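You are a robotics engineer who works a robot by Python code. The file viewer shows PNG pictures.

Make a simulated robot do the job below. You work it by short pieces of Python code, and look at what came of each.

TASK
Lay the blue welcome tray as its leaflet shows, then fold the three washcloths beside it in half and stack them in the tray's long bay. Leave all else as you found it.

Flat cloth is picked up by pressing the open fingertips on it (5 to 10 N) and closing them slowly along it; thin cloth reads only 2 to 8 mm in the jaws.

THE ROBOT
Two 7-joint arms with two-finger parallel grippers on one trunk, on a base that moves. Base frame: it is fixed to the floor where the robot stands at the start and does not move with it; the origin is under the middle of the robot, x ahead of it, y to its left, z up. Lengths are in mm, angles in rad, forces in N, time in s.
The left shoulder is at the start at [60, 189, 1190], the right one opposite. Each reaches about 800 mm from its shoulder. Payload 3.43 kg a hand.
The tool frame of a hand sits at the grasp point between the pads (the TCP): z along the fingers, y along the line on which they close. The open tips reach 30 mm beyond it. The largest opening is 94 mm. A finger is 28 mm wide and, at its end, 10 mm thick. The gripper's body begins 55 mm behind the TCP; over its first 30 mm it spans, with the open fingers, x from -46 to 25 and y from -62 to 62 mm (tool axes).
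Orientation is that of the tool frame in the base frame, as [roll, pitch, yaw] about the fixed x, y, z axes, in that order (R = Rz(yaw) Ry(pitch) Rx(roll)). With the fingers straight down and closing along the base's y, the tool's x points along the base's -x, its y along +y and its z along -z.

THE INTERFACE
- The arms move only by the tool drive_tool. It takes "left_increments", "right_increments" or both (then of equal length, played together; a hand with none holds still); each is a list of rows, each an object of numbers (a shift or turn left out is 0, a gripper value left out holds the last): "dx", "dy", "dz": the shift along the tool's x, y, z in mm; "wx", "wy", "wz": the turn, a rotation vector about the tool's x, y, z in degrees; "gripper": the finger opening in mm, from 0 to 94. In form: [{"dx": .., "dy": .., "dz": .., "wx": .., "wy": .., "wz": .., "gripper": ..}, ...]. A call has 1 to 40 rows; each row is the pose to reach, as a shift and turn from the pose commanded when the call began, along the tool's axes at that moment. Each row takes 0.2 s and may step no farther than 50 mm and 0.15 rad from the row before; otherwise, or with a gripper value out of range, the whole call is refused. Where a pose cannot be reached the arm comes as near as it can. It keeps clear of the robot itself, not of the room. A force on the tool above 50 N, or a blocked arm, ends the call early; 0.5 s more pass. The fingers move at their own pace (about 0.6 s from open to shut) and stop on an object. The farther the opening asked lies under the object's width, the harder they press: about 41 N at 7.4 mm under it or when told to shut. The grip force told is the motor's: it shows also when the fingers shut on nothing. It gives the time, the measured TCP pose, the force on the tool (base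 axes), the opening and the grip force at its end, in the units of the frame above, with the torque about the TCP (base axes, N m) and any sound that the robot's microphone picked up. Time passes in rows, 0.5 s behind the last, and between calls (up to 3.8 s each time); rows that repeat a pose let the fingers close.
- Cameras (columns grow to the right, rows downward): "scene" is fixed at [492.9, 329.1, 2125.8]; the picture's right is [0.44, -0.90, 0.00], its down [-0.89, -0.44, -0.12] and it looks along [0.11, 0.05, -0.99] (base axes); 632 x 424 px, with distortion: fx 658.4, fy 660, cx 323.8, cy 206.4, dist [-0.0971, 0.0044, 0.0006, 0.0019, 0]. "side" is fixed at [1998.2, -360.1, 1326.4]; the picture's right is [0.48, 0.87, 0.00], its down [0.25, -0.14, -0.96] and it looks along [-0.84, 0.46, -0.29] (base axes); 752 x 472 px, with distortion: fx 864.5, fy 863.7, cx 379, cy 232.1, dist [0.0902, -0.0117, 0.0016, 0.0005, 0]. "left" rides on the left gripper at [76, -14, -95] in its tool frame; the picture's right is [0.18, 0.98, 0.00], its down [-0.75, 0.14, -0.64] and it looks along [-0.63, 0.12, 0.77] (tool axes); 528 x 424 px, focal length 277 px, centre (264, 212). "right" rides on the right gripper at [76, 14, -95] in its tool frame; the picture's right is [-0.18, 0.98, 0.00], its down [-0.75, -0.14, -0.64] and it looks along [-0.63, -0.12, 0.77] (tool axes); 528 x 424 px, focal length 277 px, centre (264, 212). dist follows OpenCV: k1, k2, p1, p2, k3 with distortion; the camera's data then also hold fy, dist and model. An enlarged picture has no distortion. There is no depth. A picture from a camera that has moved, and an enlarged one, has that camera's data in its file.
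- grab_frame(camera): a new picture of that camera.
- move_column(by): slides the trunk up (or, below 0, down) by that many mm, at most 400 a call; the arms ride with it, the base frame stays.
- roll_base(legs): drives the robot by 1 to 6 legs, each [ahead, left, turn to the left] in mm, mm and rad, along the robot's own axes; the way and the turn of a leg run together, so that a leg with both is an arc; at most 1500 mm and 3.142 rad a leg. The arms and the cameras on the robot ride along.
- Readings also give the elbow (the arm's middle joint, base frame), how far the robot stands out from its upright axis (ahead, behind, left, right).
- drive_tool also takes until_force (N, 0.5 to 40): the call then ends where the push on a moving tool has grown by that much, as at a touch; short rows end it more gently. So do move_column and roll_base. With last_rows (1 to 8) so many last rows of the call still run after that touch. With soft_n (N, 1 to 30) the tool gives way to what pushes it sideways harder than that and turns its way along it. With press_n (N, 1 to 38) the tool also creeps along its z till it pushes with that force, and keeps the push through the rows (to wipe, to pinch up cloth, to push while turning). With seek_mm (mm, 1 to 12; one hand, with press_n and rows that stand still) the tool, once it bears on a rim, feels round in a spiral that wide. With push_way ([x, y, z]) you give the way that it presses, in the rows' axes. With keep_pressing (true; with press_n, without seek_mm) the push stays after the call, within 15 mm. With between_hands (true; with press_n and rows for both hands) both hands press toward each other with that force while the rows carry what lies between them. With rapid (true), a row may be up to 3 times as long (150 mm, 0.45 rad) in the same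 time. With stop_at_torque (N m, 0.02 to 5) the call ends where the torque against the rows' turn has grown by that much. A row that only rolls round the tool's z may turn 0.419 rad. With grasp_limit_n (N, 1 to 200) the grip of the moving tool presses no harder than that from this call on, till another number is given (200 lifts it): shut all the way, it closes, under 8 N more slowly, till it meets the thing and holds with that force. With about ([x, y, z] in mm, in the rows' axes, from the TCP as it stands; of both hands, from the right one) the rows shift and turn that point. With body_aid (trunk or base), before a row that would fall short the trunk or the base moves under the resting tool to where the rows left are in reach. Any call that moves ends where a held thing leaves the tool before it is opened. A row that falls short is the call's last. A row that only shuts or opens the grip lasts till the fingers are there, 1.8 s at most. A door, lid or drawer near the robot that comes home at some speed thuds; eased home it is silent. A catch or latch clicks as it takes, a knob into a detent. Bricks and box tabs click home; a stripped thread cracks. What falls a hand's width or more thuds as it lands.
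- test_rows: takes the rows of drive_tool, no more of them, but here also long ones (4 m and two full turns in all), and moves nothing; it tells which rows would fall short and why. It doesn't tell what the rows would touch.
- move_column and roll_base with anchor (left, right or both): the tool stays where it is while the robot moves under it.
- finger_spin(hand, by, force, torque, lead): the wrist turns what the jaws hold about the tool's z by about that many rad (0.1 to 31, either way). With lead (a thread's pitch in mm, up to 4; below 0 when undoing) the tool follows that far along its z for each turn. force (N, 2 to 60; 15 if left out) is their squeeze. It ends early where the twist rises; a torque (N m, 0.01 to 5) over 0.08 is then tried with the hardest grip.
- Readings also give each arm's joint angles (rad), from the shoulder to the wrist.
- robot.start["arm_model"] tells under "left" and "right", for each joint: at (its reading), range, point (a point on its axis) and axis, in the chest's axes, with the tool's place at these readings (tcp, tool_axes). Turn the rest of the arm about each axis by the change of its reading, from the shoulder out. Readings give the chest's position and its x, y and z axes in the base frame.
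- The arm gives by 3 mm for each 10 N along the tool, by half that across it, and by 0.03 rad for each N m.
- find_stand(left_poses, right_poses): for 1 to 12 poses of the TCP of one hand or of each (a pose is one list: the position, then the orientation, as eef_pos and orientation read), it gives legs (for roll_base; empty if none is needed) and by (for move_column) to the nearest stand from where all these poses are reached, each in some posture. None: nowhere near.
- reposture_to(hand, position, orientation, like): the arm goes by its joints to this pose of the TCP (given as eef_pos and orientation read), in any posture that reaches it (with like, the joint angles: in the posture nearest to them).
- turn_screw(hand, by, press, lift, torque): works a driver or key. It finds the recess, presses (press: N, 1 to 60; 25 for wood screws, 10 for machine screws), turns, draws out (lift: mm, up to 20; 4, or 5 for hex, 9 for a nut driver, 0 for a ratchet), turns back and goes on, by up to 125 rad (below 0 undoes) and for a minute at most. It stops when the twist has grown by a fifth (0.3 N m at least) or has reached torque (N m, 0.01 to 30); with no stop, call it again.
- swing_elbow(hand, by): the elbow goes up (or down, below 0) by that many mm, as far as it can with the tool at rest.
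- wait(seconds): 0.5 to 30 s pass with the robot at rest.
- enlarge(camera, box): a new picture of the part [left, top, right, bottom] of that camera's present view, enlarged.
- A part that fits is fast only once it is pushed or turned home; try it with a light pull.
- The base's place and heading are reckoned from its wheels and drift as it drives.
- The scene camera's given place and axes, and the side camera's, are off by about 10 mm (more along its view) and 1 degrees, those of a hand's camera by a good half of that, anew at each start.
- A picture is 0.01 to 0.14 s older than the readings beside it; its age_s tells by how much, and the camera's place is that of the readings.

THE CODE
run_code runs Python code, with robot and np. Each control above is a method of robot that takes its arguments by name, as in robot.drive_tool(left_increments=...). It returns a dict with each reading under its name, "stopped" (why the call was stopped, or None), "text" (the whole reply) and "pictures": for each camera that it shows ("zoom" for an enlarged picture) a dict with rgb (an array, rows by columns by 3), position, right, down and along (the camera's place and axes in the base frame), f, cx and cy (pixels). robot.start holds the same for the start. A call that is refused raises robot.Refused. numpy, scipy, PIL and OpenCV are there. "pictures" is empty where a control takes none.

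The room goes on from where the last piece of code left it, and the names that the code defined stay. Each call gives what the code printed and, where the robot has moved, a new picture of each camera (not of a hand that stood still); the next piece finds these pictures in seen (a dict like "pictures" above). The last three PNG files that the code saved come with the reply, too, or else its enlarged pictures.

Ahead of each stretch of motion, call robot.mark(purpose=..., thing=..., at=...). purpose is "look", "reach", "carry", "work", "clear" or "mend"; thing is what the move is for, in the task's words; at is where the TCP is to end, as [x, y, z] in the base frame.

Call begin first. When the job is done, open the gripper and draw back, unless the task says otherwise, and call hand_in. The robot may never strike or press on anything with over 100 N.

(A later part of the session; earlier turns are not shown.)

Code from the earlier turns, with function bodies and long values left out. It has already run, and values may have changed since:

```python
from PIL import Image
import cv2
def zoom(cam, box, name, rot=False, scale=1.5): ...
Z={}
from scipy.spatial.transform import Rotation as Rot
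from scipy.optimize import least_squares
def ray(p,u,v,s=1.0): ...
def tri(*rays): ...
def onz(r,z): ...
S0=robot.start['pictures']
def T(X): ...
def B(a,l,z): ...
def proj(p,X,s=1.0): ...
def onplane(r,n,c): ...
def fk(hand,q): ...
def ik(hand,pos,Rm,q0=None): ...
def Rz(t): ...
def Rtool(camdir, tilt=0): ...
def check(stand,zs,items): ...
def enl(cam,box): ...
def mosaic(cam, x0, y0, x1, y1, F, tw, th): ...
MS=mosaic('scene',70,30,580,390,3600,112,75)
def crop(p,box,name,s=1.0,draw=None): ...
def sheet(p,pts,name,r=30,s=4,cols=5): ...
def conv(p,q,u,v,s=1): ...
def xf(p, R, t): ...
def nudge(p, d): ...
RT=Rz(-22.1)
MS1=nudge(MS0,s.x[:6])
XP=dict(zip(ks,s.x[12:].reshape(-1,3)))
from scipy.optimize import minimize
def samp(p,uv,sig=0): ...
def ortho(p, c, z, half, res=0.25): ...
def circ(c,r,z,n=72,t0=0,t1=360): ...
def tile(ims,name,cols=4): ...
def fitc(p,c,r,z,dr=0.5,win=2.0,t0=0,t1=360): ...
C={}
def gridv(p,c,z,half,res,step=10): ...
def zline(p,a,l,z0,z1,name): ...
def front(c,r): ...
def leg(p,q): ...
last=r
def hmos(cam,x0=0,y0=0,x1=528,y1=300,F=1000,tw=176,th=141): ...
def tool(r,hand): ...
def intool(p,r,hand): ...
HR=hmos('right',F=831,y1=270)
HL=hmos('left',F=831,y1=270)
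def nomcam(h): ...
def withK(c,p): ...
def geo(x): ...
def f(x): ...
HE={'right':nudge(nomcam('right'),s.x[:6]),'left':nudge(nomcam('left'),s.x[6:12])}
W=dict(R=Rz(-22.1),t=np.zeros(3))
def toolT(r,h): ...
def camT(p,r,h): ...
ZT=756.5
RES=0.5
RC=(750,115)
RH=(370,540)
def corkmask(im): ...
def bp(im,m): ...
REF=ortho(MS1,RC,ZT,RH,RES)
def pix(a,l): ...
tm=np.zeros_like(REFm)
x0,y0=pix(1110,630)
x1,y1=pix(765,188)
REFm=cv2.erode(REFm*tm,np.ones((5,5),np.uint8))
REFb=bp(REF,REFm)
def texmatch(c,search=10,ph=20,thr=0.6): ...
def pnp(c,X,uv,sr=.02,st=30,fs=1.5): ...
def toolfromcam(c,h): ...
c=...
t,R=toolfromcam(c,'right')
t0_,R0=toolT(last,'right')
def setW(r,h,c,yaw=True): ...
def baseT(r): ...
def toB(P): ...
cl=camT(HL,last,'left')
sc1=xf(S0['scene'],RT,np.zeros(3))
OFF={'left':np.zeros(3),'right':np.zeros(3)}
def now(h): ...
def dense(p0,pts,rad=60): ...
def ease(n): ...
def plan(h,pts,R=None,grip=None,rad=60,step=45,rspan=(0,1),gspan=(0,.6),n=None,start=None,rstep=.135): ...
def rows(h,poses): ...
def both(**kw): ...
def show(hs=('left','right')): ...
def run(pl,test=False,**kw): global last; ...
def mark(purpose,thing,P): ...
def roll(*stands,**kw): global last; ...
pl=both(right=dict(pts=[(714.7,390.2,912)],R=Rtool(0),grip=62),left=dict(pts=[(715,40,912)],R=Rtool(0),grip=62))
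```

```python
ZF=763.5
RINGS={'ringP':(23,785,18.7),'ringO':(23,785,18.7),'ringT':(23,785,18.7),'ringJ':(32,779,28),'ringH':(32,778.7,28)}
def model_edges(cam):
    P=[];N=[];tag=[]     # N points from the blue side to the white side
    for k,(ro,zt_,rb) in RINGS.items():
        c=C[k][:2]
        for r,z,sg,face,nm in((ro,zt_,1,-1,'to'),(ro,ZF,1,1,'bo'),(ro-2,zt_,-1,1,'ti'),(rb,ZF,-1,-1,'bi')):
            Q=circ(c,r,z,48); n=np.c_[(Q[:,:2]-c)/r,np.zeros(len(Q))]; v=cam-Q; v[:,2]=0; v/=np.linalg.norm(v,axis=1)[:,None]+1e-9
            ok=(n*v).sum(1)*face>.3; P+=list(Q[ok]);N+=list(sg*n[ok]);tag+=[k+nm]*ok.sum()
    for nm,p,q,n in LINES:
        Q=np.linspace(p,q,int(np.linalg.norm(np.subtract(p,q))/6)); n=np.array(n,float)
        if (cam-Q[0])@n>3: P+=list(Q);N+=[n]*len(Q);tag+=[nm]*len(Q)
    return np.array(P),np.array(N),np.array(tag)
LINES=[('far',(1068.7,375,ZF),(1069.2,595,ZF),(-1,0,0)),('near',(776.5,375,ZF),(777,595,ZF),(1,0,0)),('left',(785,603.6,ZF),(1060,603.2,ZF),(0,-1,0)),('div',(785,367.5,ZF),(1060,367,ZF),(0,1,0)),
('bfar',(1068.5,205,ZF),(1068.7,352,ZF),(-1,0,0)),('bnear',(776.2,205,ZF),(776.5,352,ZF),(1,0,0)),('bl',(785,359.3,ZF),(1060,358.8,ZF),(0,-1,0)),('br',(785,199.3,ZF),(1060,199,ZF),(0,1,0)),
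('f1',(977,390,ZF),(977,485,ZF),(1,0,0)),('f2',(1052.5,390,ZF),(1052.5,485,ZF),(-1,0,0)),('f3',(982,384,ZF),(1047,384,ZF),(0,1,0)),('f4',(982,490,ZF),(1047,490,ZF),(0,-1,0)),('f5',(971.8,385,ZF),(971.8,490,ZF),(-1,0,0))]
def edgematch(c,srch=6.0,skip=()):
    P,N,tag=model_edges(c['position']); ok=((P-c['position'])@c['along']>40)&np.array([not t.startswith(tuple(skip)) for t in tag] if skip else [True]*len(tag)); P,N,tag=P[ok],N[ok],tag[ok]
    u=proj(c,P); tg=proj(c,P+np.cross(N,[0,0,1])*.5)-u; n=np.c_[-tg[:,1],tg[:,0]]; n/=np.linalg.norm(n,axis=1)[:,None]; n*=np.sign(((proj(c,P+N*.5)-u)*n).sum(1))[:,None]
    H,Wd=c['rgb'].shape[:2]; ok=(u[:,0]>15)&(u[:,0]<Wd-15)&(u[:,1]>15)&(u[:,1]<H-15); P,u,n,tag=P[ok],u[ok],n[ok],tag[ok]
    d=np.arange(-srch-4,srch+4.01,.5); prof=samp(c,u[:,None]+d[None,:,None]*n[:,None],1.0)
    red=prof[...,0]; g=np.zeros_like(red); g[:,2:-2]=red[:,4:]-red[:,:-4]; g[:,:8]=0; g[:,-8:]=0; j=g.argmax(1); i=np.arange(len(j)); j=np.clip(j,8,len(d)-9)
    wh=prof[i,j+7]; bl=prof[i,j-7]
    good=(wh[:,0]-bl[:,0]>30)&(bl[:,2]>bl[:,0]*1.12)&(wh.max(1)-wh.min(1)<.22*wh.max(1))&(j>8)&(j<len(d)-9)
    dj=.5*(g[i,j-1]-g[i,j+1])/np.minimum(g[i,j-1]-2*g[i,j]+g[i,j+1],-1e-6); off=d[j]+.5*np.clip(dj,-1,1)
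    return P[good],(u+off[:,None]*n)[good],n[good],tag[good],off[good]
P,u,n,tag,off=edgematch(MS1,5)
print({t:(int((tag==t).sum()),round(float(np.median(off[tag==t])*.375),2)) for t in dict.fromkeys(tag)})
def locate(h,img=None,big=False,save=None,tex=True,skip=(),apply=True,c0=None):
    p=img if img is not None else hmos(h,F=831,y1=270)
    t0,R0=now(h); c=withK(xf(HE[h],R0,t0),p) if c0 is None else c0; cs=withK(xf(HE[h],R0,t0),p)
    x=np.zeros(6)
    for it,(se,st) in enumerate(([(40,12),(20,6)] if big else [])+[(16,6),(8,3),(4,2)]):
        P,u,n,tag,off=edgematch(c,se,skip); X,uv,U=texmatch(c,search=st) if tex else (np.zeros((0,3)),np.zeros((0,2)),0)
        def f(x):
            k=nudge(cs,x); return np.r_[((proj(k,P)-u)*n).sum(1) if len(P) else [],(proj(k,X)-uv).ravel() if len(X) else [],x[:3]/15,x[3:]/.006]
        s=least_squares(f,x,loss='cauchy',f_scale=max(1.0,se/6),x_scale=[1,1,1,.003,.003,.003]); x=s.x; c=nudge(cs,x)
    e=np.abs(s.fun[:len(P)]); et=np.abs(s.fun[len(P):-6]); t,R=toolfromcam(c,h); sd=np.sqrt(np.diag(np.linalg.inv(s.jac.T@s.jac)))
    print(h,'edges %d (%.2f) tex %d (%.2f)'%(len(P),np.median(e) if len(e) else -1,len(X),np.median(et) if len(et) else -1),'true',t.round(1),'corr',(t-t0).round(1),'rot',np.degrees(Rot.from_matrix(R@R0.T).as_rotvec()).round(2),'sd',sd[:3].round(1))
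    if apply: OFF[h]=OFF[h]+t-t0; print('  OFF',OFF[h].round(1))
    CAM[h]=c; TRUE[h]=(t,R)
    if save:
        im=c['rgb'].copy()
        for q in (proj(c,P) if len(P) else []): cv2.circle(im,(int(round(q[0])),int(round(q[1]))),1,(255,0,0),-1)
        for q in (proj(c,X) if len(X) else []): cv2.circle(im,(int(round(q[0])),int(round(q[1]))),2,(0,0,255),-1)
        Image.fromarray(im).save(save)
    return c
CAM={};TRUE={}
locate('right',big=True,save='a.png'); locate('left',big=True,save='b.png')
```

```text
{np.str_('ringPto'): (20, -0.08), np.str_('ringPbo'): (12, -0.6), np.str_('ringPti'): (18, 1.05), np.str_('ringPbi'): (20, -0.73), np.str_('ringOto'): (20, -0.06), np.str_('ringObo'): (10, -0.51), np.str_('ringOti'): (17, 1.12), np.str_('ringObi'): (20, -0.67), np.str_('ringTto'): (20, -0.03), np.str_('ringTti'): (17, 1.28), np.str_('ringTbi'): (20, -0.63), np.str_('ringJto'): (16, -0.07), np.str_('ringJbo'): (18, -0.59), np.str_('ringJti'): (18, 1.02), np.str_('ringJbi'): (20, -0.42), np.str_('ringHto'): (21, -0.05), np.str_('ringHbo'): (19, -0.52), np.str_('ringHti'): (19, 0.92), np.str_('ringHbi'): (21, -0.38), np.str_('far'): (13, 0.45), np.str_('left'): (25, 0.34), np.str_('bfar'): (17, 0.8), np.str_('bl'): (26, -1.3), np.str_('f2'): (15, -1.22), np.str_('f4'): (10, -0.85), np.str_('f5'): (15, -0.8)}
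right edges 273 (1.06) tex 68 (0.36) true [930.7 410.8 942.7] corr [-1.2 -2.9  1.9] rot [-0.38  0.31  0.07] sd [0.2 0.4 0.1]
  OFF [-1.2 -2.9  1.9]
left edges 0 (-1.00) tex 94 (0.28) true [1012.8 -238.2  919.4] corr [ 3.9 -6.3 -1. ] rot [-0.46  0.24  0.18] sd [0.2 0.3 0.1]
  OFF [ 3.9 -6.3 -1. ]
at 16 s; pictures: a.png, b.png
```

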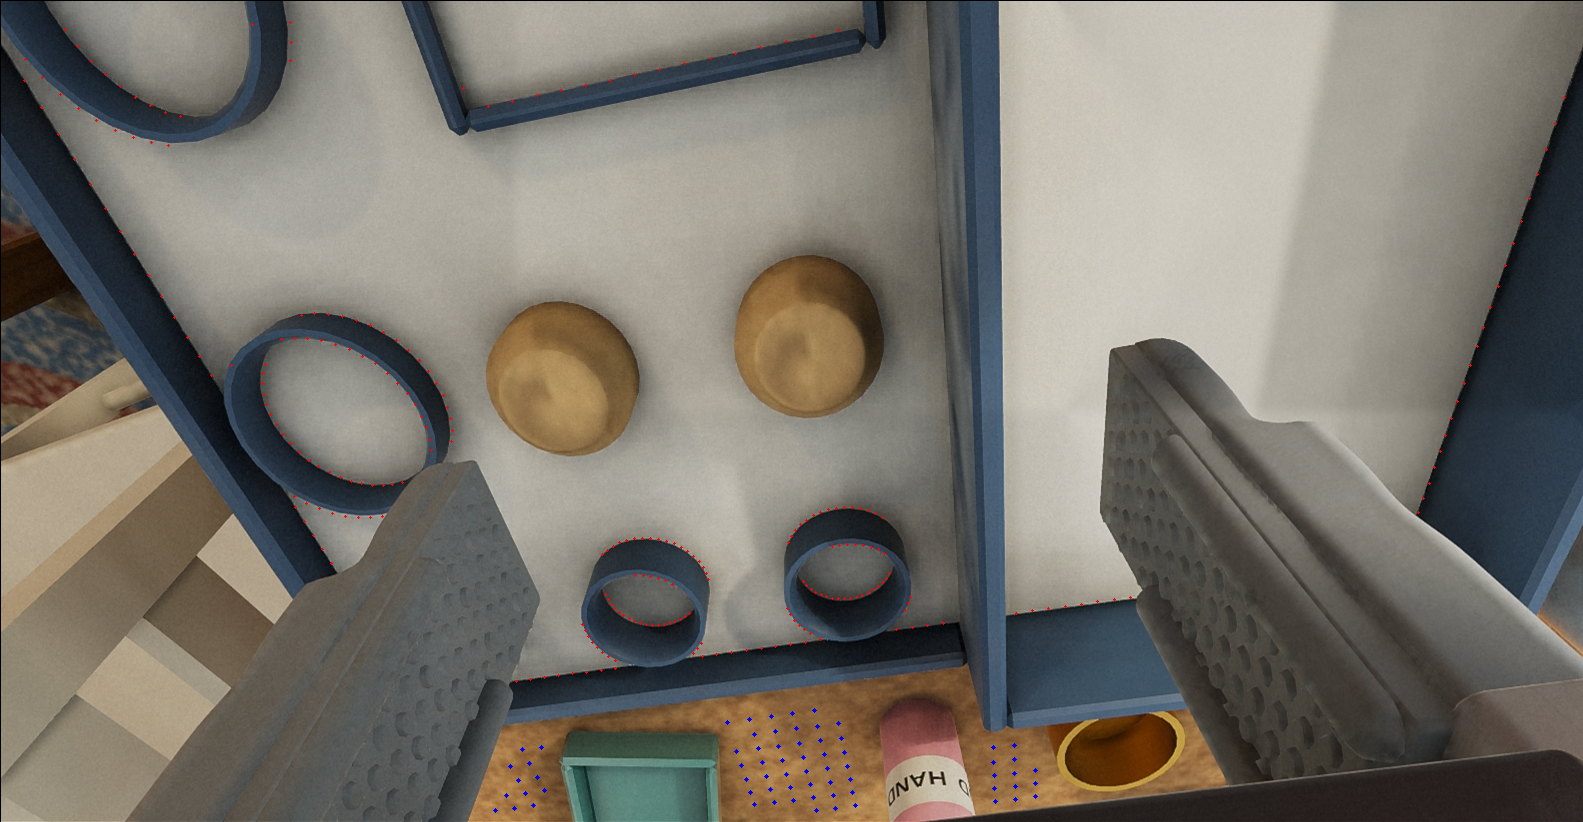

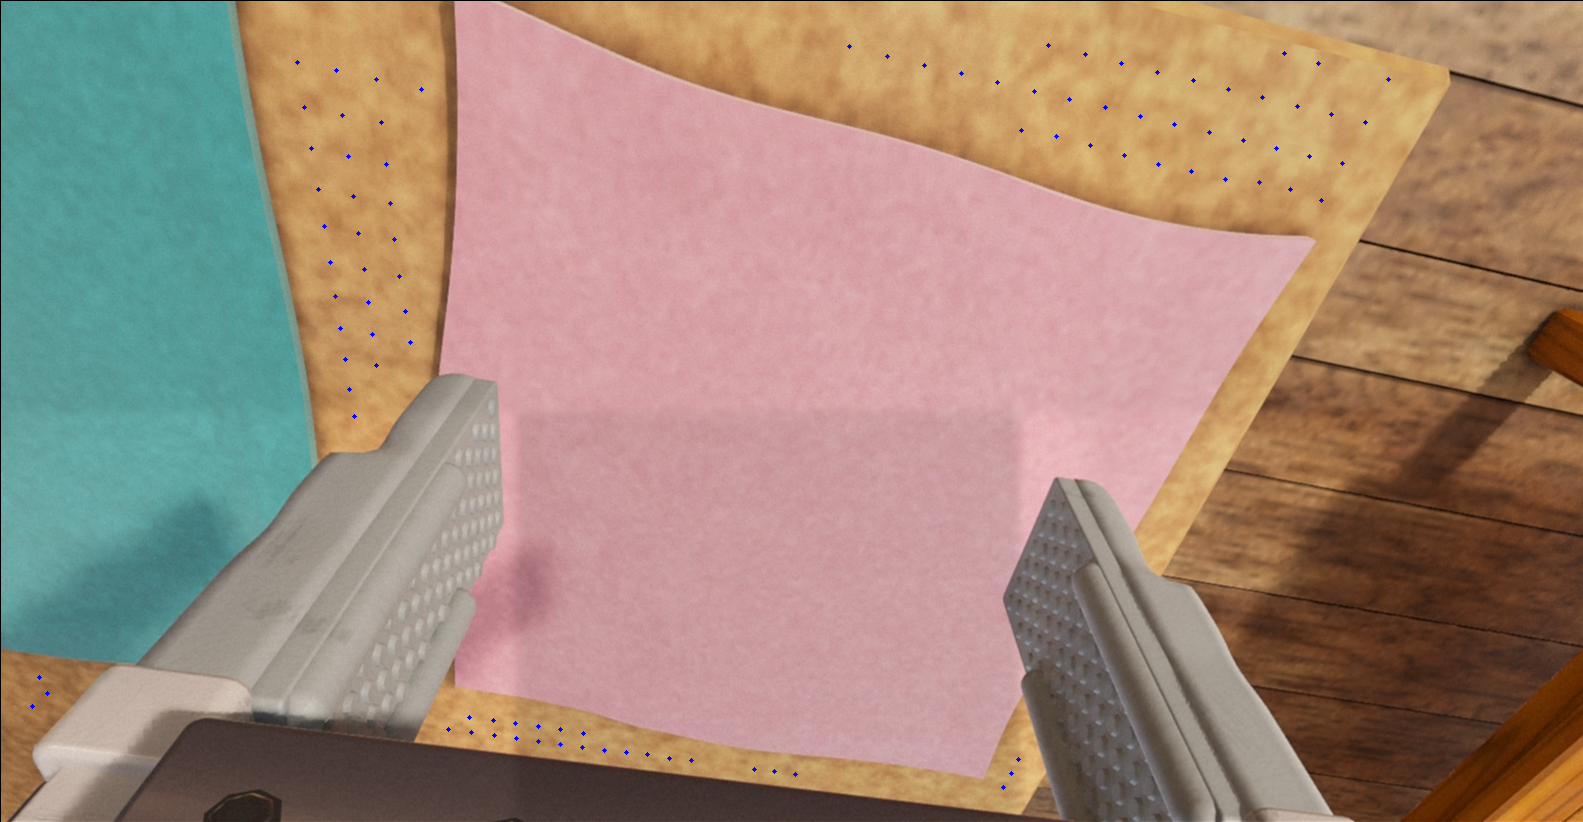

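```python
obs=[]
for c in (MS1,CAM['right']):
    P,u,n,tag,off=edgematch(c,6); obs.append((c,P,u,n,tag))
X,uv,U=texmatch(CAM['right'],2); rk=list(RINGS); lk=[l[0] for l in LINES]
def shift(P,tag,x):
    Q=P.copy()
    for t in set(tag):
        m=tag==t
        if t.startswith('ring'):
            k=rk.index(t[:5]); big=int(k>2); d=Q[m,:2]-C[t[:5]][:2]; d/=np.linalg.norm(d,axis=1)[:,None]; typ=['to','bo','ti','bi'].index(t[5:])
            Q[m,:2]+=x[6+2*k:8+2*k]+d*x[16+big*4+typ]; Q[m,2]+=x[24] if typ%2 else x[25+big]
        else: k=lk.index(t); Q[m]+=np.array(LINES[k][3])*x[27+k]; Q[m,2]+=x[24]
    return Q
def f(x):
    out=[]
    for i,(c,P,u,n,tag) in enumerate(obs):
        k=nudge(c,x[:6]) if i else c; out.append(((proj(k,shift(P,tag,x))-u)*n).sum(1))
    return np.r_[np.concatenate(out),(proj(nudge(CAM['right'],x[:6]),X)-uv).ravel(),x[6:]/1.0]
s=least_squares(f,np.zeros(27+len(lk)),loss='soft_l1',x_scale=np.r_[1,1,1,.003,.003,.003,np.ones(21+len(lk))]); x=s.x
print(x[:6].round(3),x[6:16].round(2),x[16:24].round(2),x[24:27].round(2),dict(zip(lk,x[27:].round(2))),np.median(np.abs(s.fun)))
for i,k in enumerate(rk): C[k][:2]+=x[6+2*i:8+2*i]
ZF+=x[24]; LINES=[(nm,np.r_[np.array(p[:2])+np.array(n[:2])*x[27+i],ZF],np.r_[np.array(q[:2])+np.array(n[:2])*x[27+i],ZF],n) for i,(nm,p,q,n) in enumerate(LINES)]
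RG={}
for i,k in enumerate(rk):
    ro,z_,rb=RINGS[k]; b=int(i>2); RG[k]=(np.array([ro,ro,ro-2,rb])+x[16+4*b:20+4*b],z_+x[25+b])
print(RG,ZF)
def model_edges(cam):
    P=[];N=[];tag=[]
    for k,(rr,zt_) in RG.items():
        c=C[k][:2]
        for r,z,sg,face,nm in((rr[0],zt_,1,-1,'to'),(rr[1],ZF,1,1,'bo'),(rr[2],zt_,-1,1,'ti'),(rr[3],ZF,-1,-1,'bi')):
            Q=circ(c,r,z,48); n=np.c_[(Q[:,:2]-c)/r,np.zeros(len(Q))]; v=cam-Q; v[:,2]=0; v/=np.linalg.norm(v,axis=1)[:,None]+1e-9
            ok=(n*v).sum(1)*face>.3; P+=list(Q[ok]);N+=list(sg*n[ok]);tag+=[k+nm]*ok.sum()
    for nm,p,q,n in LINES:
        Q=np.linspace(p,q,int(np.linalg.norm(np.subtract(p,q))/6)); n=np.array(n,float)
        if (cam-Q[0])@n>3: P+=list(Q);N+=[n]*len(Q);tag+=[nm]*len(Q)
    return np.array(P),np.array(N),np.array(tag)
locate('right',img=CAM['right'])
def at(k,z): return np.array([C[k][0],C[k][1],z])
mark('reach','pink bottle',at('pink',835))
pl=both(right=dict(pts=[at('pink',910)],R=Rtool(0),grip=62),left=dict(pts=[at('orange',910)],R=Rtool(0),grip=62))
run(pl)
locate('right',save='a.png'); locate('left',save='b.png')
```

```text
[-4.20e-02 -6.02e-01 -1.13e+00  4.00e-03  2.00e-03  1.00e-03] [0.12 0.2  0.06 0.21 0.13 0.21 0.14 0.13 0.08 0.1 ] [ 0.32 -0.09 -1.46  0.25  0.31 -0.11 -1.23 -0.09] [ 1.09 -1.87 -1.27] {'far': np.float64(0.89), 'near': np.float64(0.71), 'left': np.float64(0.7), 'div': np.float64(0.0), 'bfar': np.float64(1.28), 'bnear': np.float64(0.54), 'bl': np.float64(-1.1), 'br': np.float64(2.58), 'f1': np.float64(-0.43), 'f2': np.float64(-0.95), 'f3': np.float64(-0.0), 'f4': np.float64(-0.69), 'f5': np.float64(-0.58)} 0.1706007380895005
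{'ringP': (array([23.31808321, 22.91235128, 19.53910999, 18.94609646]), np.float64(783.1338350134221)), 'ringO': (array([23.31808321, 22.91235128, 19.53910999, 18.94609646]), np.float64(783.1338350134221)), 'ringT': (array([23.31808321, 22.91235128, 19.53910999, 18.94609646]), np.float64(783.1338350134221)), 'ringJ': (array([32.30827464, 31.88556547, 28.76606857, 27.90692389]), np.float64(777.7340413969422)), 'ringH': (array([32.30827464, 31.88556547, 28.76606857, 27.90692389]), np.float64(777.4340413969422))} 764.5946052629098
right edges 290 (0.21) tex 68 (0.10) true [930.4 410.4 941.7] corr [-0.2 -0.3 -1. ] rot [-0.17  0.42  0.1 ] sd [0.2 0.2 0.1]
  OFF [-1.4 -3.2  0.9]
t 19.9 rows 12 stopped: None ["left joints allow a turn about the tool's z of: [2.793, -2.967]", "right joints allow a turn about the tool's z of: [2.793, -3.142]"]
right T [716.  390.3 910.9] cam az -0.1 z [ 0.002 -0.004 -1.   ] gap 62.0 grip 0.0 F [-0.2, 0.0, 0.3] q [-0.12  0.92  0.28  1.34  0.01  0.6   0.12]
left T [716.5  40.1 911.1] cam az 0.2 z [ 0.002 -0.004 -1.   ] gap 62.0 grip 0.0 F [-0.2, -0.4, -0.3] q [ 0.06  0.92  0.29  1.32 -0.    0.61 -0.05]
right edges 3 (0.30) tex 191 (0.17) true [715.7 391.  912.2] corr [-0.3  0.6  1.3] rot [-0.02  0.4   0.02] sd [0.2 0.1 0.1]
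  OFF [-1.7 -2.6  2.2]
left edges 0 (-1.00) tex 264 (0.17) true [713.6  41.9 912.3] corr [-2.9  1.9  1.2] rot [0.02 0.53 0.17] sd [0.2 0.2 0.1]
  OFF [ 1.1 -4.4  0.1]
at 20 s; pictures: scene, right, left, side, a.png, b.png
```

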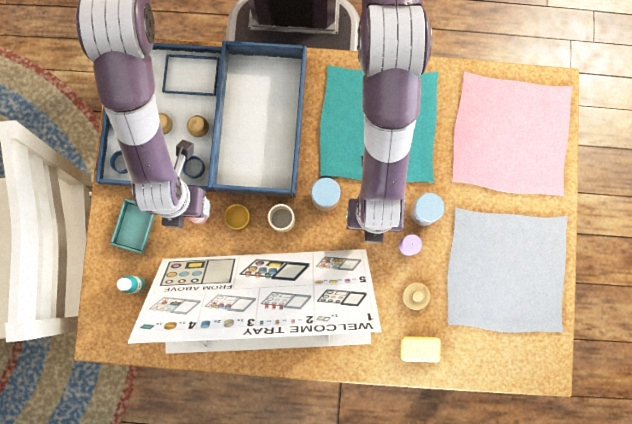

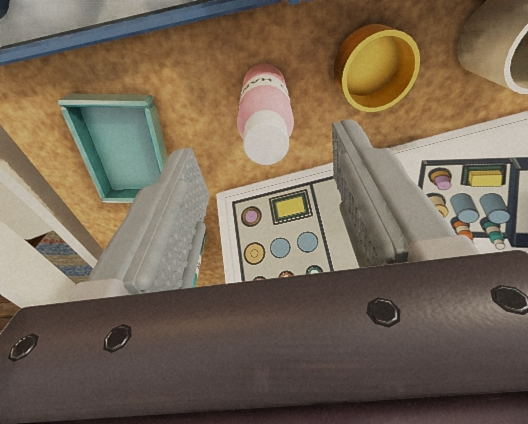

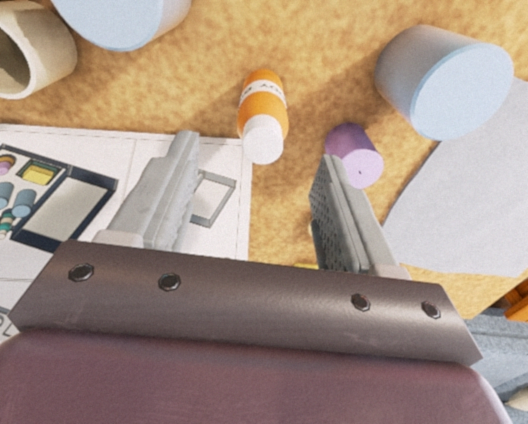

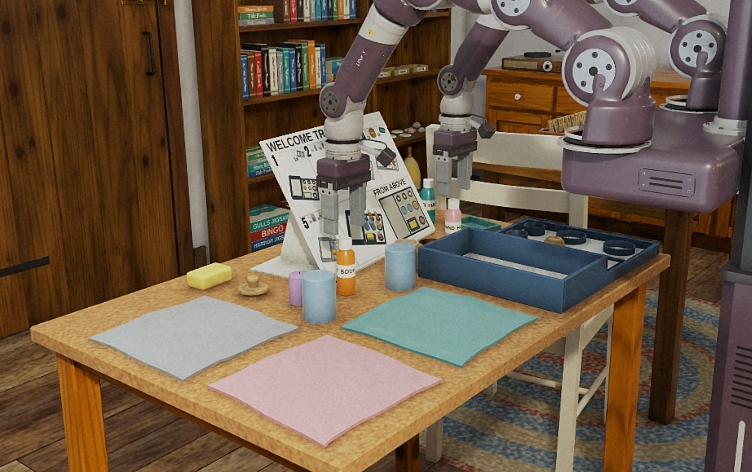

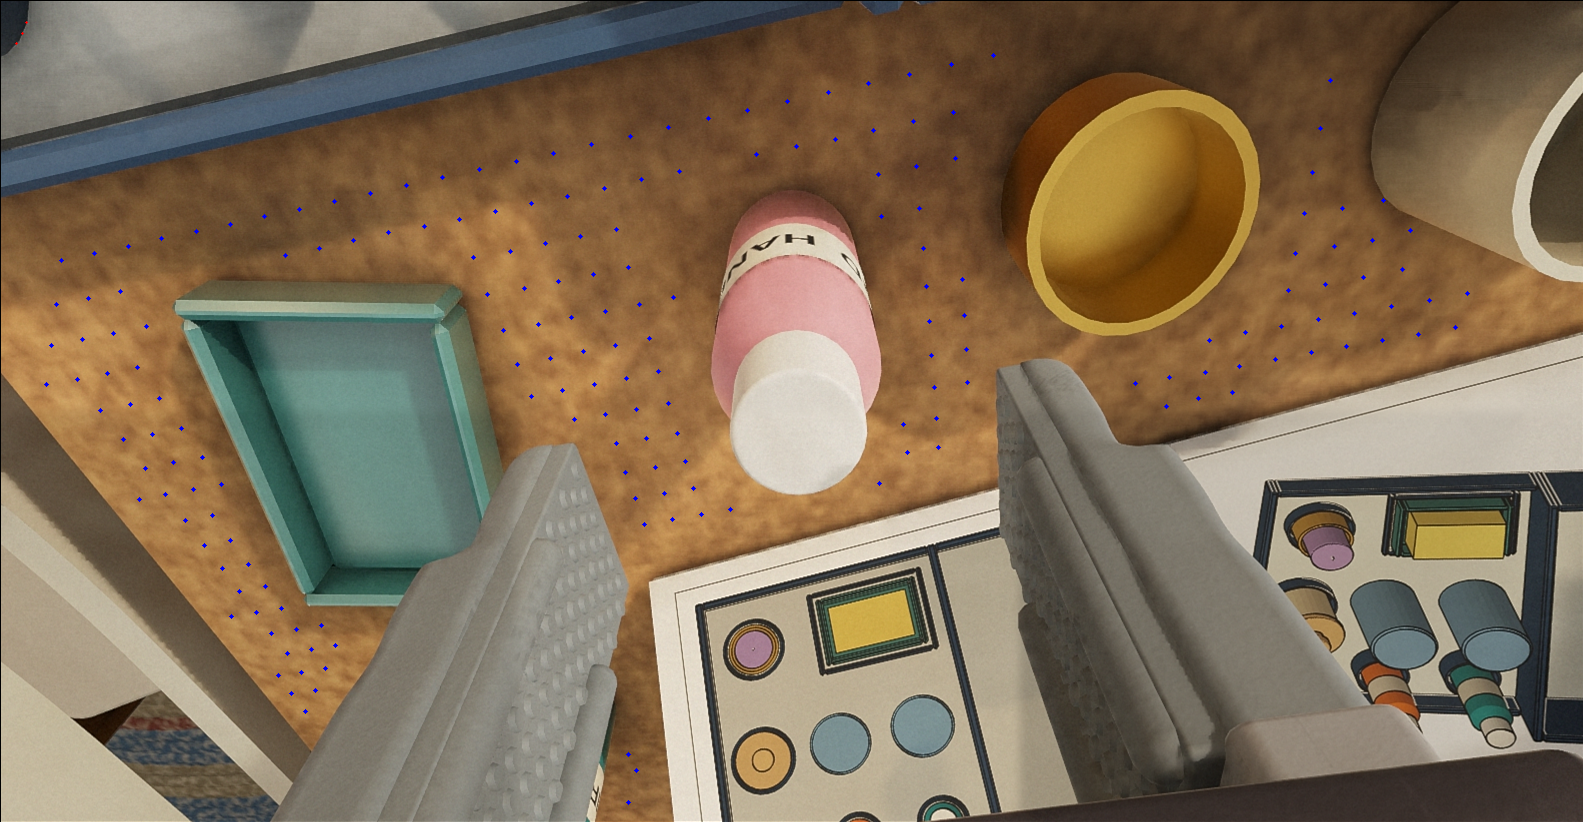

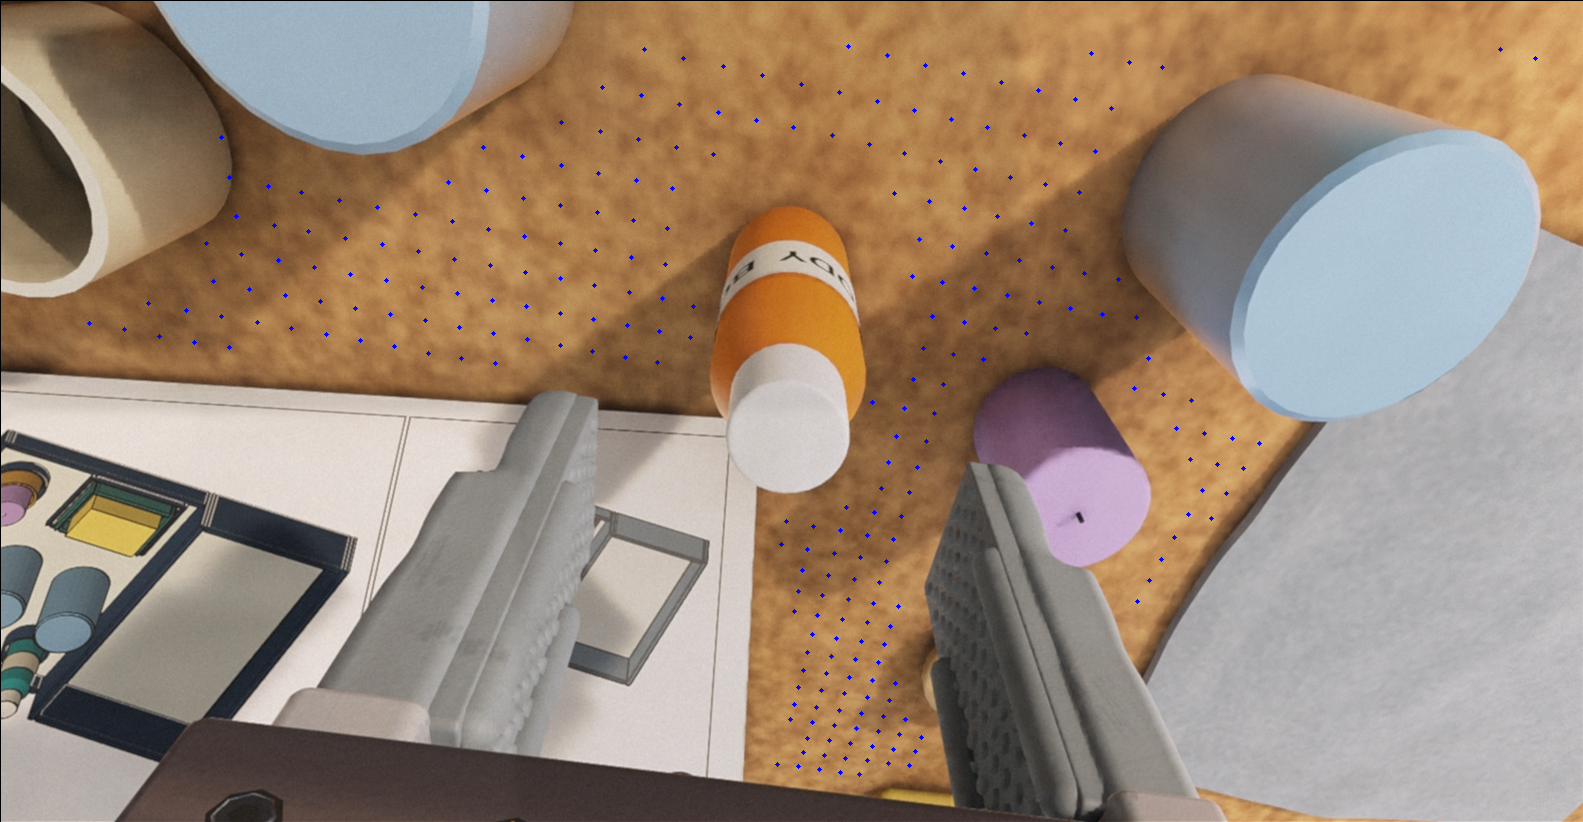

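```python
def hold(pl,g,n=1): return pl+[(pl[-1][0],pl[-1][1],g)]*n
mark('reach','pink bottle',at('pink',837))
run({'right':hold(plan('right',[at('pink',837)],Rtool(0),step=30),0)},grasp_limit_n=15)
G=now('right'); dz=G[0]-at('pink',ZT); print('TCP above base',dz)
if 28<last['right_finger_gap']<40:
    mark('carry','pink bottle',at('ringP',ZF)+dz)
    run({'right':plan('right',[at('pink',812)+dz,at('ringP',812)+dz,at('ringP',794)+dz],Rtool(0),rad=[35,18])})
    locate('right',save='a.png')
```

```text
t 24.0 rows 5 stopped: None ["right joints allow a turn about the tool's z of: [2.793, -3.142]"]
right T [714.5 390.6 837.4] cam az -0.1 z [-0.007  0.006 -1.   ] gap 32.8 grip 12.4 F [0.0, 0.3, 0.3] q [-0.13  1.12  0.3   1.21 -0.01  0.51  0.14]
TCP above base [-0.25653667  0.38995305 80.92703926]
t 26.0 rows 8 stopped: None ["right joints allow a turn about the tool's z of: [3.316, -2.618]"]
right T [813.8 564.  874.3] cam az 0.4 z [ 0.007 -0.006 -1.   ] gap 32.8 grip 12.3 F [-0.2, -0.3, -0.7] q [ 0.3   0.79  0.47  1.59  0.01  0.3  -0.31]
right edges 107 (0.33) tex 99 (0.18) true [813.8 566.  873.7] corr [ 0.1  2.  -0.6] rot [0.14 0.33 0.07] sd [0.2 0.2 0.3]
  OFF [-1.7 -0.6  1.6]
at 26 s; pictures: scene, right, side, a.png
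```

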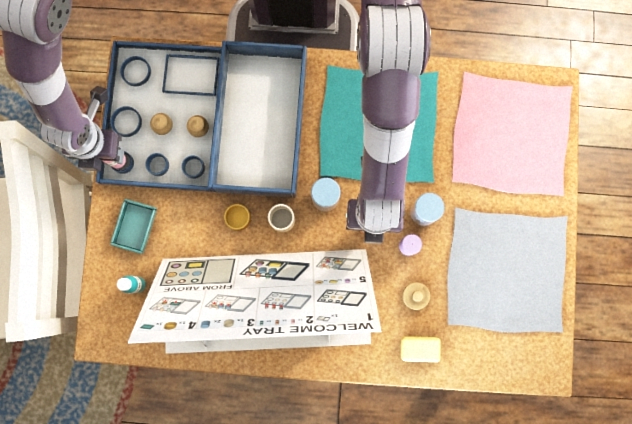

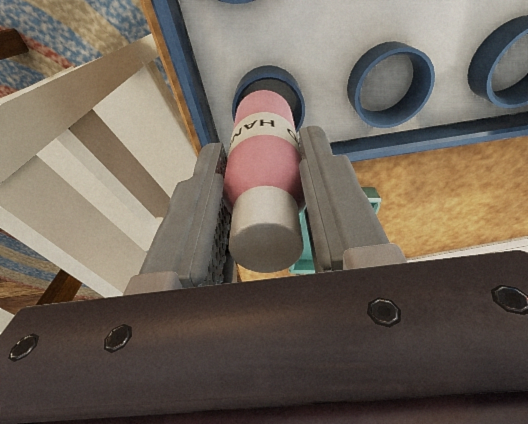

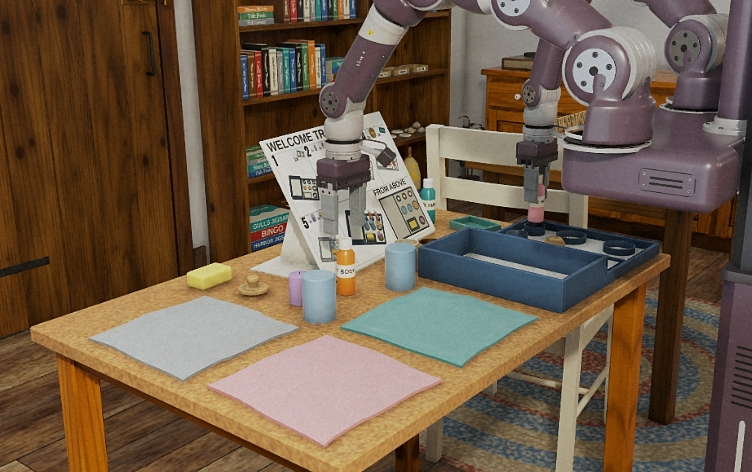

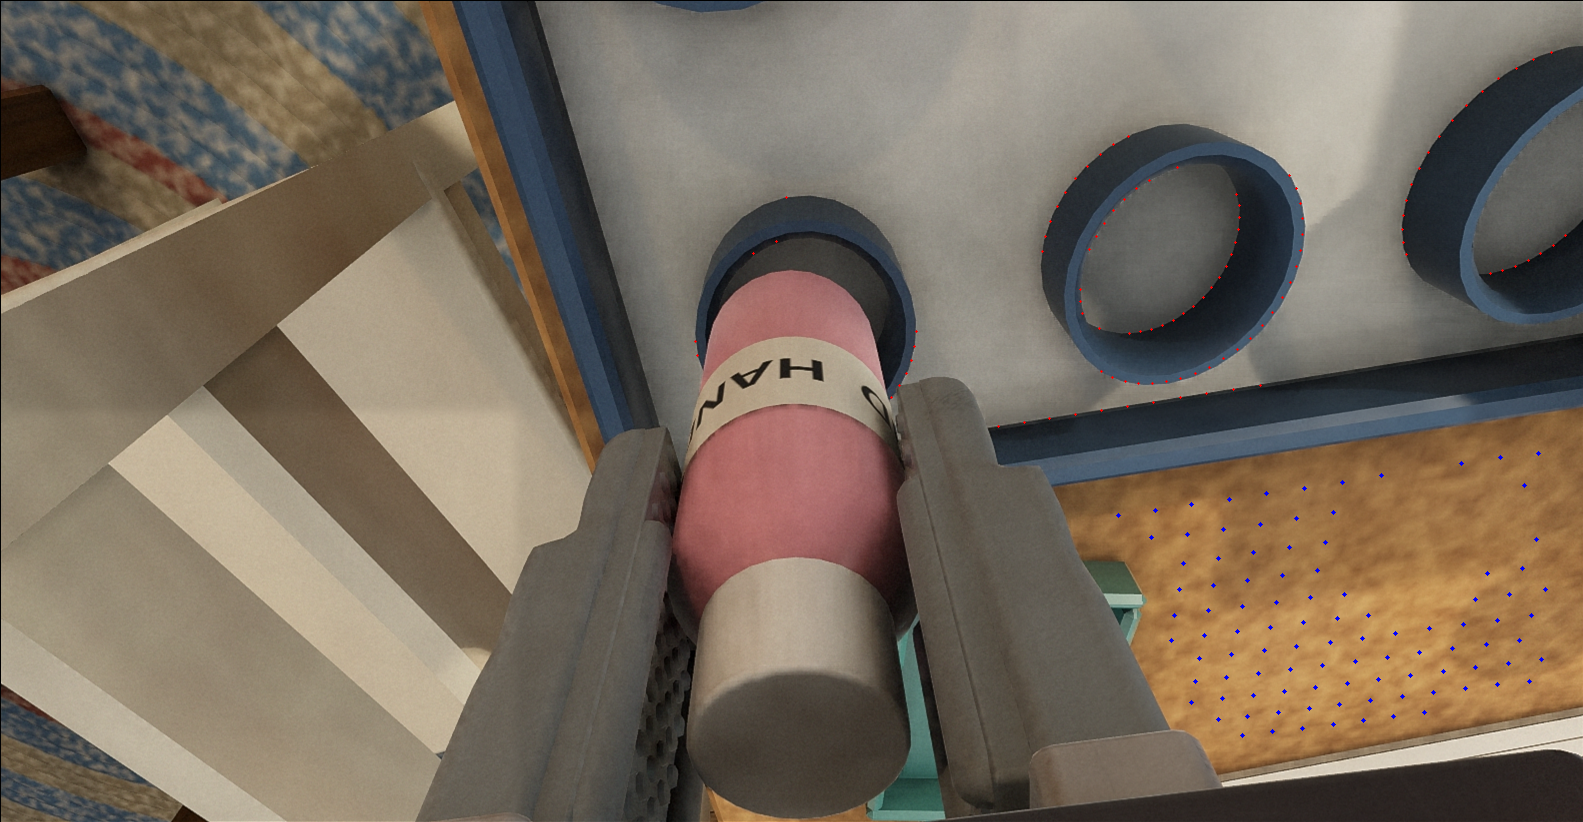

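```python
def fitarc(c,cen,r,z,half=75,win=5,dr=.4,az=None):
    d=c['position'][:2]-np.array(cen[:2]); az=np.degrees(np.arctan2(d[1],d[0])) if az is None else az
    def sc(x): return -np.mean(np.sqrt(np.linalg.norm(samp(c,proj(c,circ(x,r+dr,z,40,az-half,az+half)),.8)-samp(c,proj(c,circ(x,r-dr,z,40,az-half,az+half)),.8),axis=1)))
    g=[(cen[0]+i,cen[1]+j) for i in np.arange(-win,win+.1,.5) for j in np.arange(-win,win+.1,.5)]
    x=np.array(min(g,key=sc)); return minimize(sc,x,method='Nelder-Mead',options=dict(initial_simplex=x+np.array([[0,0],[.3,0],[0,.3]]),xatol=.02,fatol=.001)).x
def overlay(c,curves,name,box=None,s=1):
    im=c['rgb'].copy()
    for Q,col in curves:
        for q in proj(c,Q): cv2.circle(im,(int(round(q[0])),int(round(q[1]))),1,col,-1)
    if box: im=im[box[1]:box[3],box[0]:box[2]]
    if s!=1: im=cv2.resize(im,None,fx=s,fy=s,interpolation=cv2.INTER_CUBIC)
    Image.fromarray(im).save(name)
RED,GRN,BLU=(255,0,0),(0,255,0),(0,0,255)
c=CAM['right']; t,R=TRUE['right']; zb=t[2]-80.9
x=fitarc(c,t,17,zb,half=65); print('foot',x,'tool',t,R[:,2],'ring',C['ringP'][:2])
cap=fitc(c,t,12,zb+105.5,win=3); print('cap',cap)
overlay(c,[(circ(x,17,zb),GRN),(circ(C['ringP'],19.5,783.5),RED),(circ(cap,cap[2],zb+105.5),BLU)],'a.png',(600,150,1000,822),1.5)
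```

```text
foot [814.48816937 566.08047899] tool [813.80917348 566.01583132 873.68839208] [ 0.00127473 -0.00315471 -0.99999421] ring [814.9678192  562.88750048]
cap [813.1455061  566.16013336  11.52988231]
at 26 s; pictures: a.png
```

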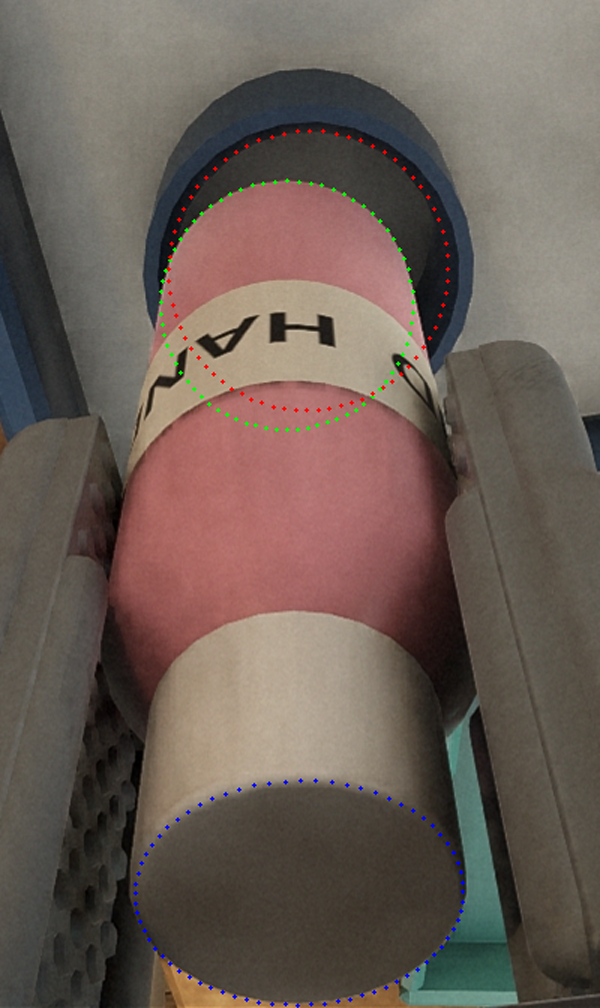

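```python
EST={h:TRUE[h] for h in('left','right')}
def told(h):
    t,R=toolT(last,h); return t+OFF[h],R
def now(h): return EST[h]
def run(pl,test=False,**kw):
    global last
    n=max(len(v) for v in pl.values()); args={h+'_increments':rows(h,v+[v[-1]]*(n-len(v))) for h,v in pl.items()}
    if test: print(n,'rows:',robot.test_rows(**args)['text']); return
    r=robot.drive_tool(**args,**kw); last=r
    extra=[l for l in r['text'].split('\n') if not l.startswith(('left_','right_','trunk','robot x','stands','chest','time','left joints allow','right joints allow'))]
    for h,v in pl.items():
        t,R=told(h); dR=Rot.from_matrix(R@v[-1][1].T).magnitude(); dp=np.linalg.norm(t-v[-1][0])
        EST[h]=(t if (r['stopped'] or dp>2.5 or 'press_n' in kw) else np.array(v[-1][0]), R if dR>.025 else v[-1][1])
        if dp>2.5 or dR>.025: print(h,'off aim by',(t-v[-1][0]).round(1),round(dR,3))
    print('t',r['time'],'rows',n,'stopped:',r['stopped'],extra); show(pl.keys()); return r
def show(hs=('left','right')):
    for h in hs:
        p,R=told(h); print(h,'T',p.round(1),'az %.1f'%np.degrees(np.arctan2(R[1,0],R[0,0])),'z',R[:,2].round(3),'gap',last[h+'_finger_gap'],'grip',last[h+'_finger_force'],'F',last[h+'_ft_force'],'q',np.round(last[h+'_joint angles'],2))
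def locate(h,img=None,big=False,save=None,tex=True,skip=(),apply=True):
    p=img if img is not None else hmos(h,F=831,y1=270)
    t0,R0=told(h); cs=withK(xf(HE[h],R0,t0),p); c=cs; x=np.zeros(6)
    for it,(se,st) in enumerate(([(40,12),(20,6)] if big else [])+[(16,6),(8,3),(4,2)]):
        P,u,n,tag,off=edgematch(c,se,skip); X,uv,U=texmatch(c,search=st) if tex else (np.zeros((0,3)),np.zeros((0,2)),0)
        def f(x):
            k=nudge(cs,x); return np.r_[((proj(k,P)-u)*n).sum(1) if len(P) else [],(proj(k,X)-uv).ravel() if len(X) else [],x[:3]/15,x[3:]/.006]
        s=least_squares(f,x,loss='cauchy',f_scale=max(1.0,se/6),x_scale=[1,1,1,.003,.003,.003]); x=s.x; c=nudge(cs,x)
    e=np.abs(s.fun[:len(P)]); et=np.abs(s.fun[len(P):-6]); t,R=toolfromcam(c,h); sd=np.sqrt(np.diag(np.linalg.inv(s.jac.T@s.jac)))
    print(h,'edges %d (%.2f) tex %d (%.2f)'%(len(P),np.median(e) if len(e) else -1,len(X),np.median(et) if len(et) else -1),'true',t.round(1),'corr',(t-t0).round(1),'rot',np.degrees(Rot.from_matrix(R@R0.T).as_rotvec()).round(2),'sd',sd[:3].round(1),'z',R[:,2].round(3))
    if apply and sd[:3].max()<1.5: OFF[h]=OFF[h]+t-t0; EST[h]=(t,R); print('  OFF',OFF[h].round(1))
    CAM[h]=c; TRUE[h]=(t,R)
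    if save:
        im=c['rgb'].copy()
        for q in (proj(c,P) if len(P) else []): cv2.circle(im,(int(round(q[0])),int(round(q[1]))),1,(255,0,0),-1)
        for q in (proj(c,X) if len(X) else []): cv2.circle(im,(int(round(q[0])),int(round(q[1]))),2,(0,0,255),-1)
        Image.fromarray(im).save(save)
    return c
def lower(h,dxy,zend,f=4,R=None,stp=5):
    p,R0=now(h); R=R0 if R is None else R; q=p+np.r_[dxy,0]; zs=np.arange(p[2]-3,zend,-stp).tolist()+[zend]
    return run({h:[(np.array([q[0],q[1],z]),R,None) for z in zs]},until_force=f)
lower('right',C['ringP'][:2]-x,ZF+80.9-4)
```

```text
right off aim by [-0.   0.9  4. ] 0.006
t 28.1 rows 7 stopped: stopped in row 7 (right hand): the force on the tool changed by as much as was asked; the commanded pose now lies on the row's line, as far along as the tool got ["stopped in row 7 (right hand): the force on the tool changed by as much as was asked; the commanded pose now lies on the row's line, as far along as the tool got"]
right T [814.3 563.7 845.5] az 0.4 z [ 0.007 -0.004 -1.   ] gap 32.8 grip 11.8 F [0.0, -0.4, 0.0] q [ 0.3   0.86  0.49  1.54  0.01  0.26 -0.31]
at 28 s; pictures: scene, right, side
```

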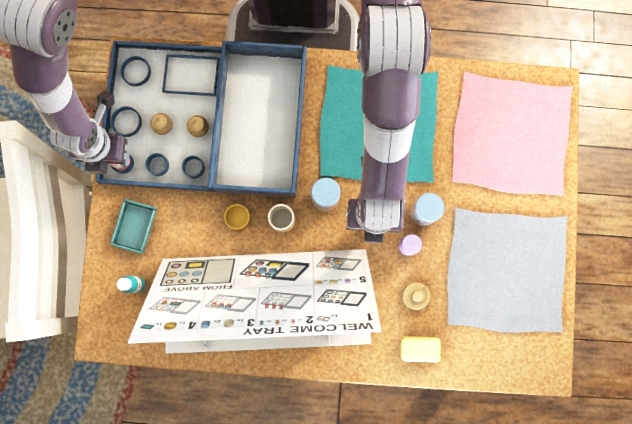

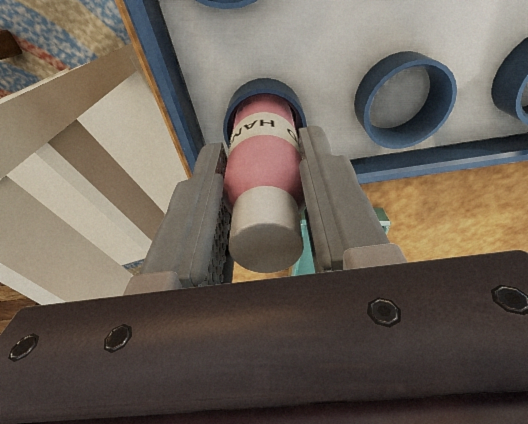

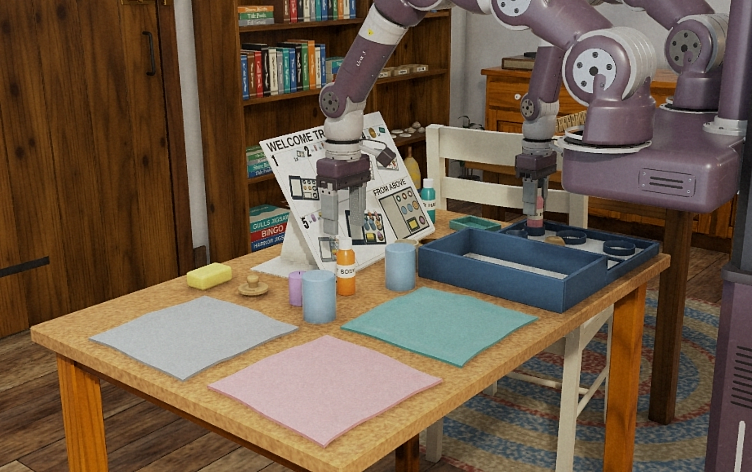

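```python
LBL=onz(ray(MS1,545,1274),763); LBR=onz(ray(MS1,*conv(Z['itemsR'],MS,572,337,2)),763); print(LBL,LBR)
uu,vv=np.meshgrid(np.linspace(0,1,60),np.linspace(0,1,60)); uu=uu.reshape(-1,1);vv=vv.reshape(-1,1)
LEAF=(1-vv)*((1-uu)*LBL+uu*LBR)+vv*((1-uu)*XP['leafL']+uu*XP['leafR'])
def boxes(g): return [((-14,g/2,10),(14,g/2+10,30)),((-14,-g/2-10,10),(14,-g/2,30)),((-16,g/2,-55),(16,g/2+18,10)),((-16,-g/2-18,-55),(16,-g/2,10)),((-46,-62,-85),(25,62,-55)),((-46,-65,-130),(40,65,-85)),((40,-35,-125),(100,35,-68)),((-45,-45,-250),(45,45,-130))]
def clear(pts,p,R,g):
    Q=(pts-p)@R; return min(np.linalg.norm(np.maximum(np.maximum(np.array(a)-Q,Q-np.array(b)),0),axis=1).min() for a,b in boxes(g))
for az,tl in((0,25),(25,25),(35,25),(25,20),(45,20)):
    R=Rtool(az,tl); print(az,tl,[round(clear(LEAF,at('teal',845)-R[:,2]*d,R,56)) for d in(0,20,40,60)])
Rt=Rtool(25,25); Pt=at('teal',845); p,R=now('right')
pl1=[(p,R,54)]+plan('right',[p+[0,0,70]],step=40)
pl2=plan('right',[Pt-Rt[:,2]*62],Rt,start=(p+[0,0,70],R),grip=56)
run({'right':pl1+pl2+plan('right',[Pt],Rt,start=(Pt-Rt[:,2]*62,Rt))},test=True)
```

```text
[620.20092554 458.27584128 763.        ] [668.90988668  41.16358119 763.        ]
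0 25 [8, 9, 13, 21]
25 25 [7, 13, 19, 31]
35 25 [6, 14, 23, 37]
25 20 [7, 11, 18, 29]
45 20 [11, 16, 27, 40]
13 rows: every row is in reach
at 28 s; pictures: scene, side
```

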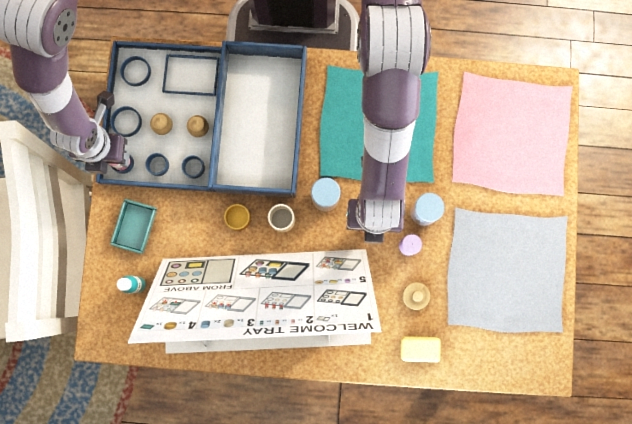

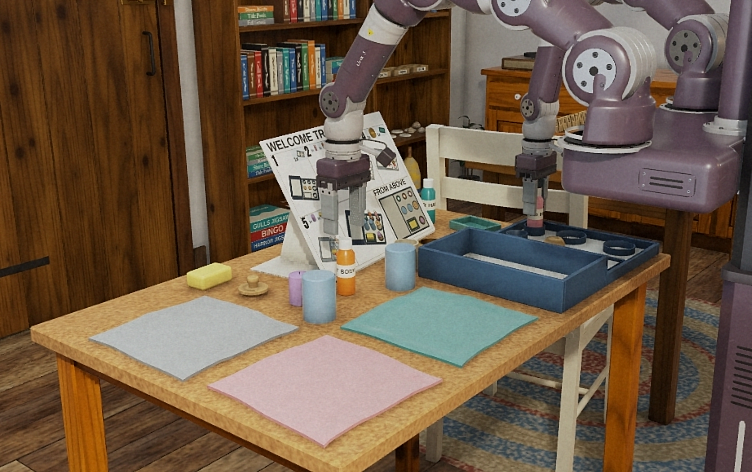

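```python
def chestT():
    cp=W['R']@np.array(last['chest position'])+W['t']; Rc=W['R']@np.array(last['chest axes']).T; return cp,Rc
def reach(h,P,R,q0=None):
    cp,Rc=chestT(); q,e=ik(h,Rc.T@(np.array(P)-OFF[h]-cp),Rc.T@R,q0); return q,e
for az in (45,60,75,90):
    for tl in (20,25,30):
        R=Rtool(az,tl); q,e=reach('right',Pt,R); q2,e2=reach('right',Pt-R[:,2]*62,R)
        print(az,tl,[round(clear(LEAF,Pt-R[:,2]*d,R,56)) for d in(0,20,40,60)],round(e,1),round(e2,1),q.round(2))
```

```text
45 20 [11, 16, 27, 40] 4.8 0.0 [ 0.18  1.85 -0.21  0.34 -2.8  -0.97  2.01]
45 25 [11, 16, 28, 43] 0.0 0.0 [ 0.2   1.9  -0.33  0.44  0.45  0.93 -1.23]
45 30 [12, 16, 30, 46] 0.0 0.0 [ 0.23  1.84 -0.39  0.69  0.63  0.8  -1.41]
60 20 [14, 23, 36, 49] 16.1 2.0 [ 0.19  1.85 -0.21  0.34 -2.76 -1.02  1.74]
60 25 [12, 24, 37, 51] 13.9 0.0 [ 0.22  1.86 -0.21  0.34 -2.66 -1.02  1.66]
60 30 [11, 24, 39, 54] 12.4 0.0 [ 0.24  1.87 -0.21  0.34 -2.56 -1.02  1.58]
75 20 [22, 32, 43, 55] 31.5 28.8 [ 0.19  1.74 -0.21  0.57  0.41  0.93 -1.71]
75 25 [20, 32, 45, 58] 29.0 19.3 [ 0.22  1.85 -0.21  0.34 -2.66 -1.08  1.42]
75 30 [19, 32, 46, 61] 30.3 33.9 [ 0.25  1.86 -0.21  0.34 -2.57 -1.1   1.36]
90 20 [30, 40, 51, 57] 45.6 46.6 [ 0.19  1.72 -0.21  0.62  0.4   0.93 -1.95]
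90 25 [28, 40, 52, 60] 44.0 52.5 [ 0.22  1.84 -0.21  0.34 -2.69 -1.14  1.2 ]
90 30 [27, 40, 53, 62] 48.0 44.5 [ 0.24  1.85 -0.21  0.34 -2.61 -1.16  1.16]
at 28 s; pictures: none, as the robot has not moved
```

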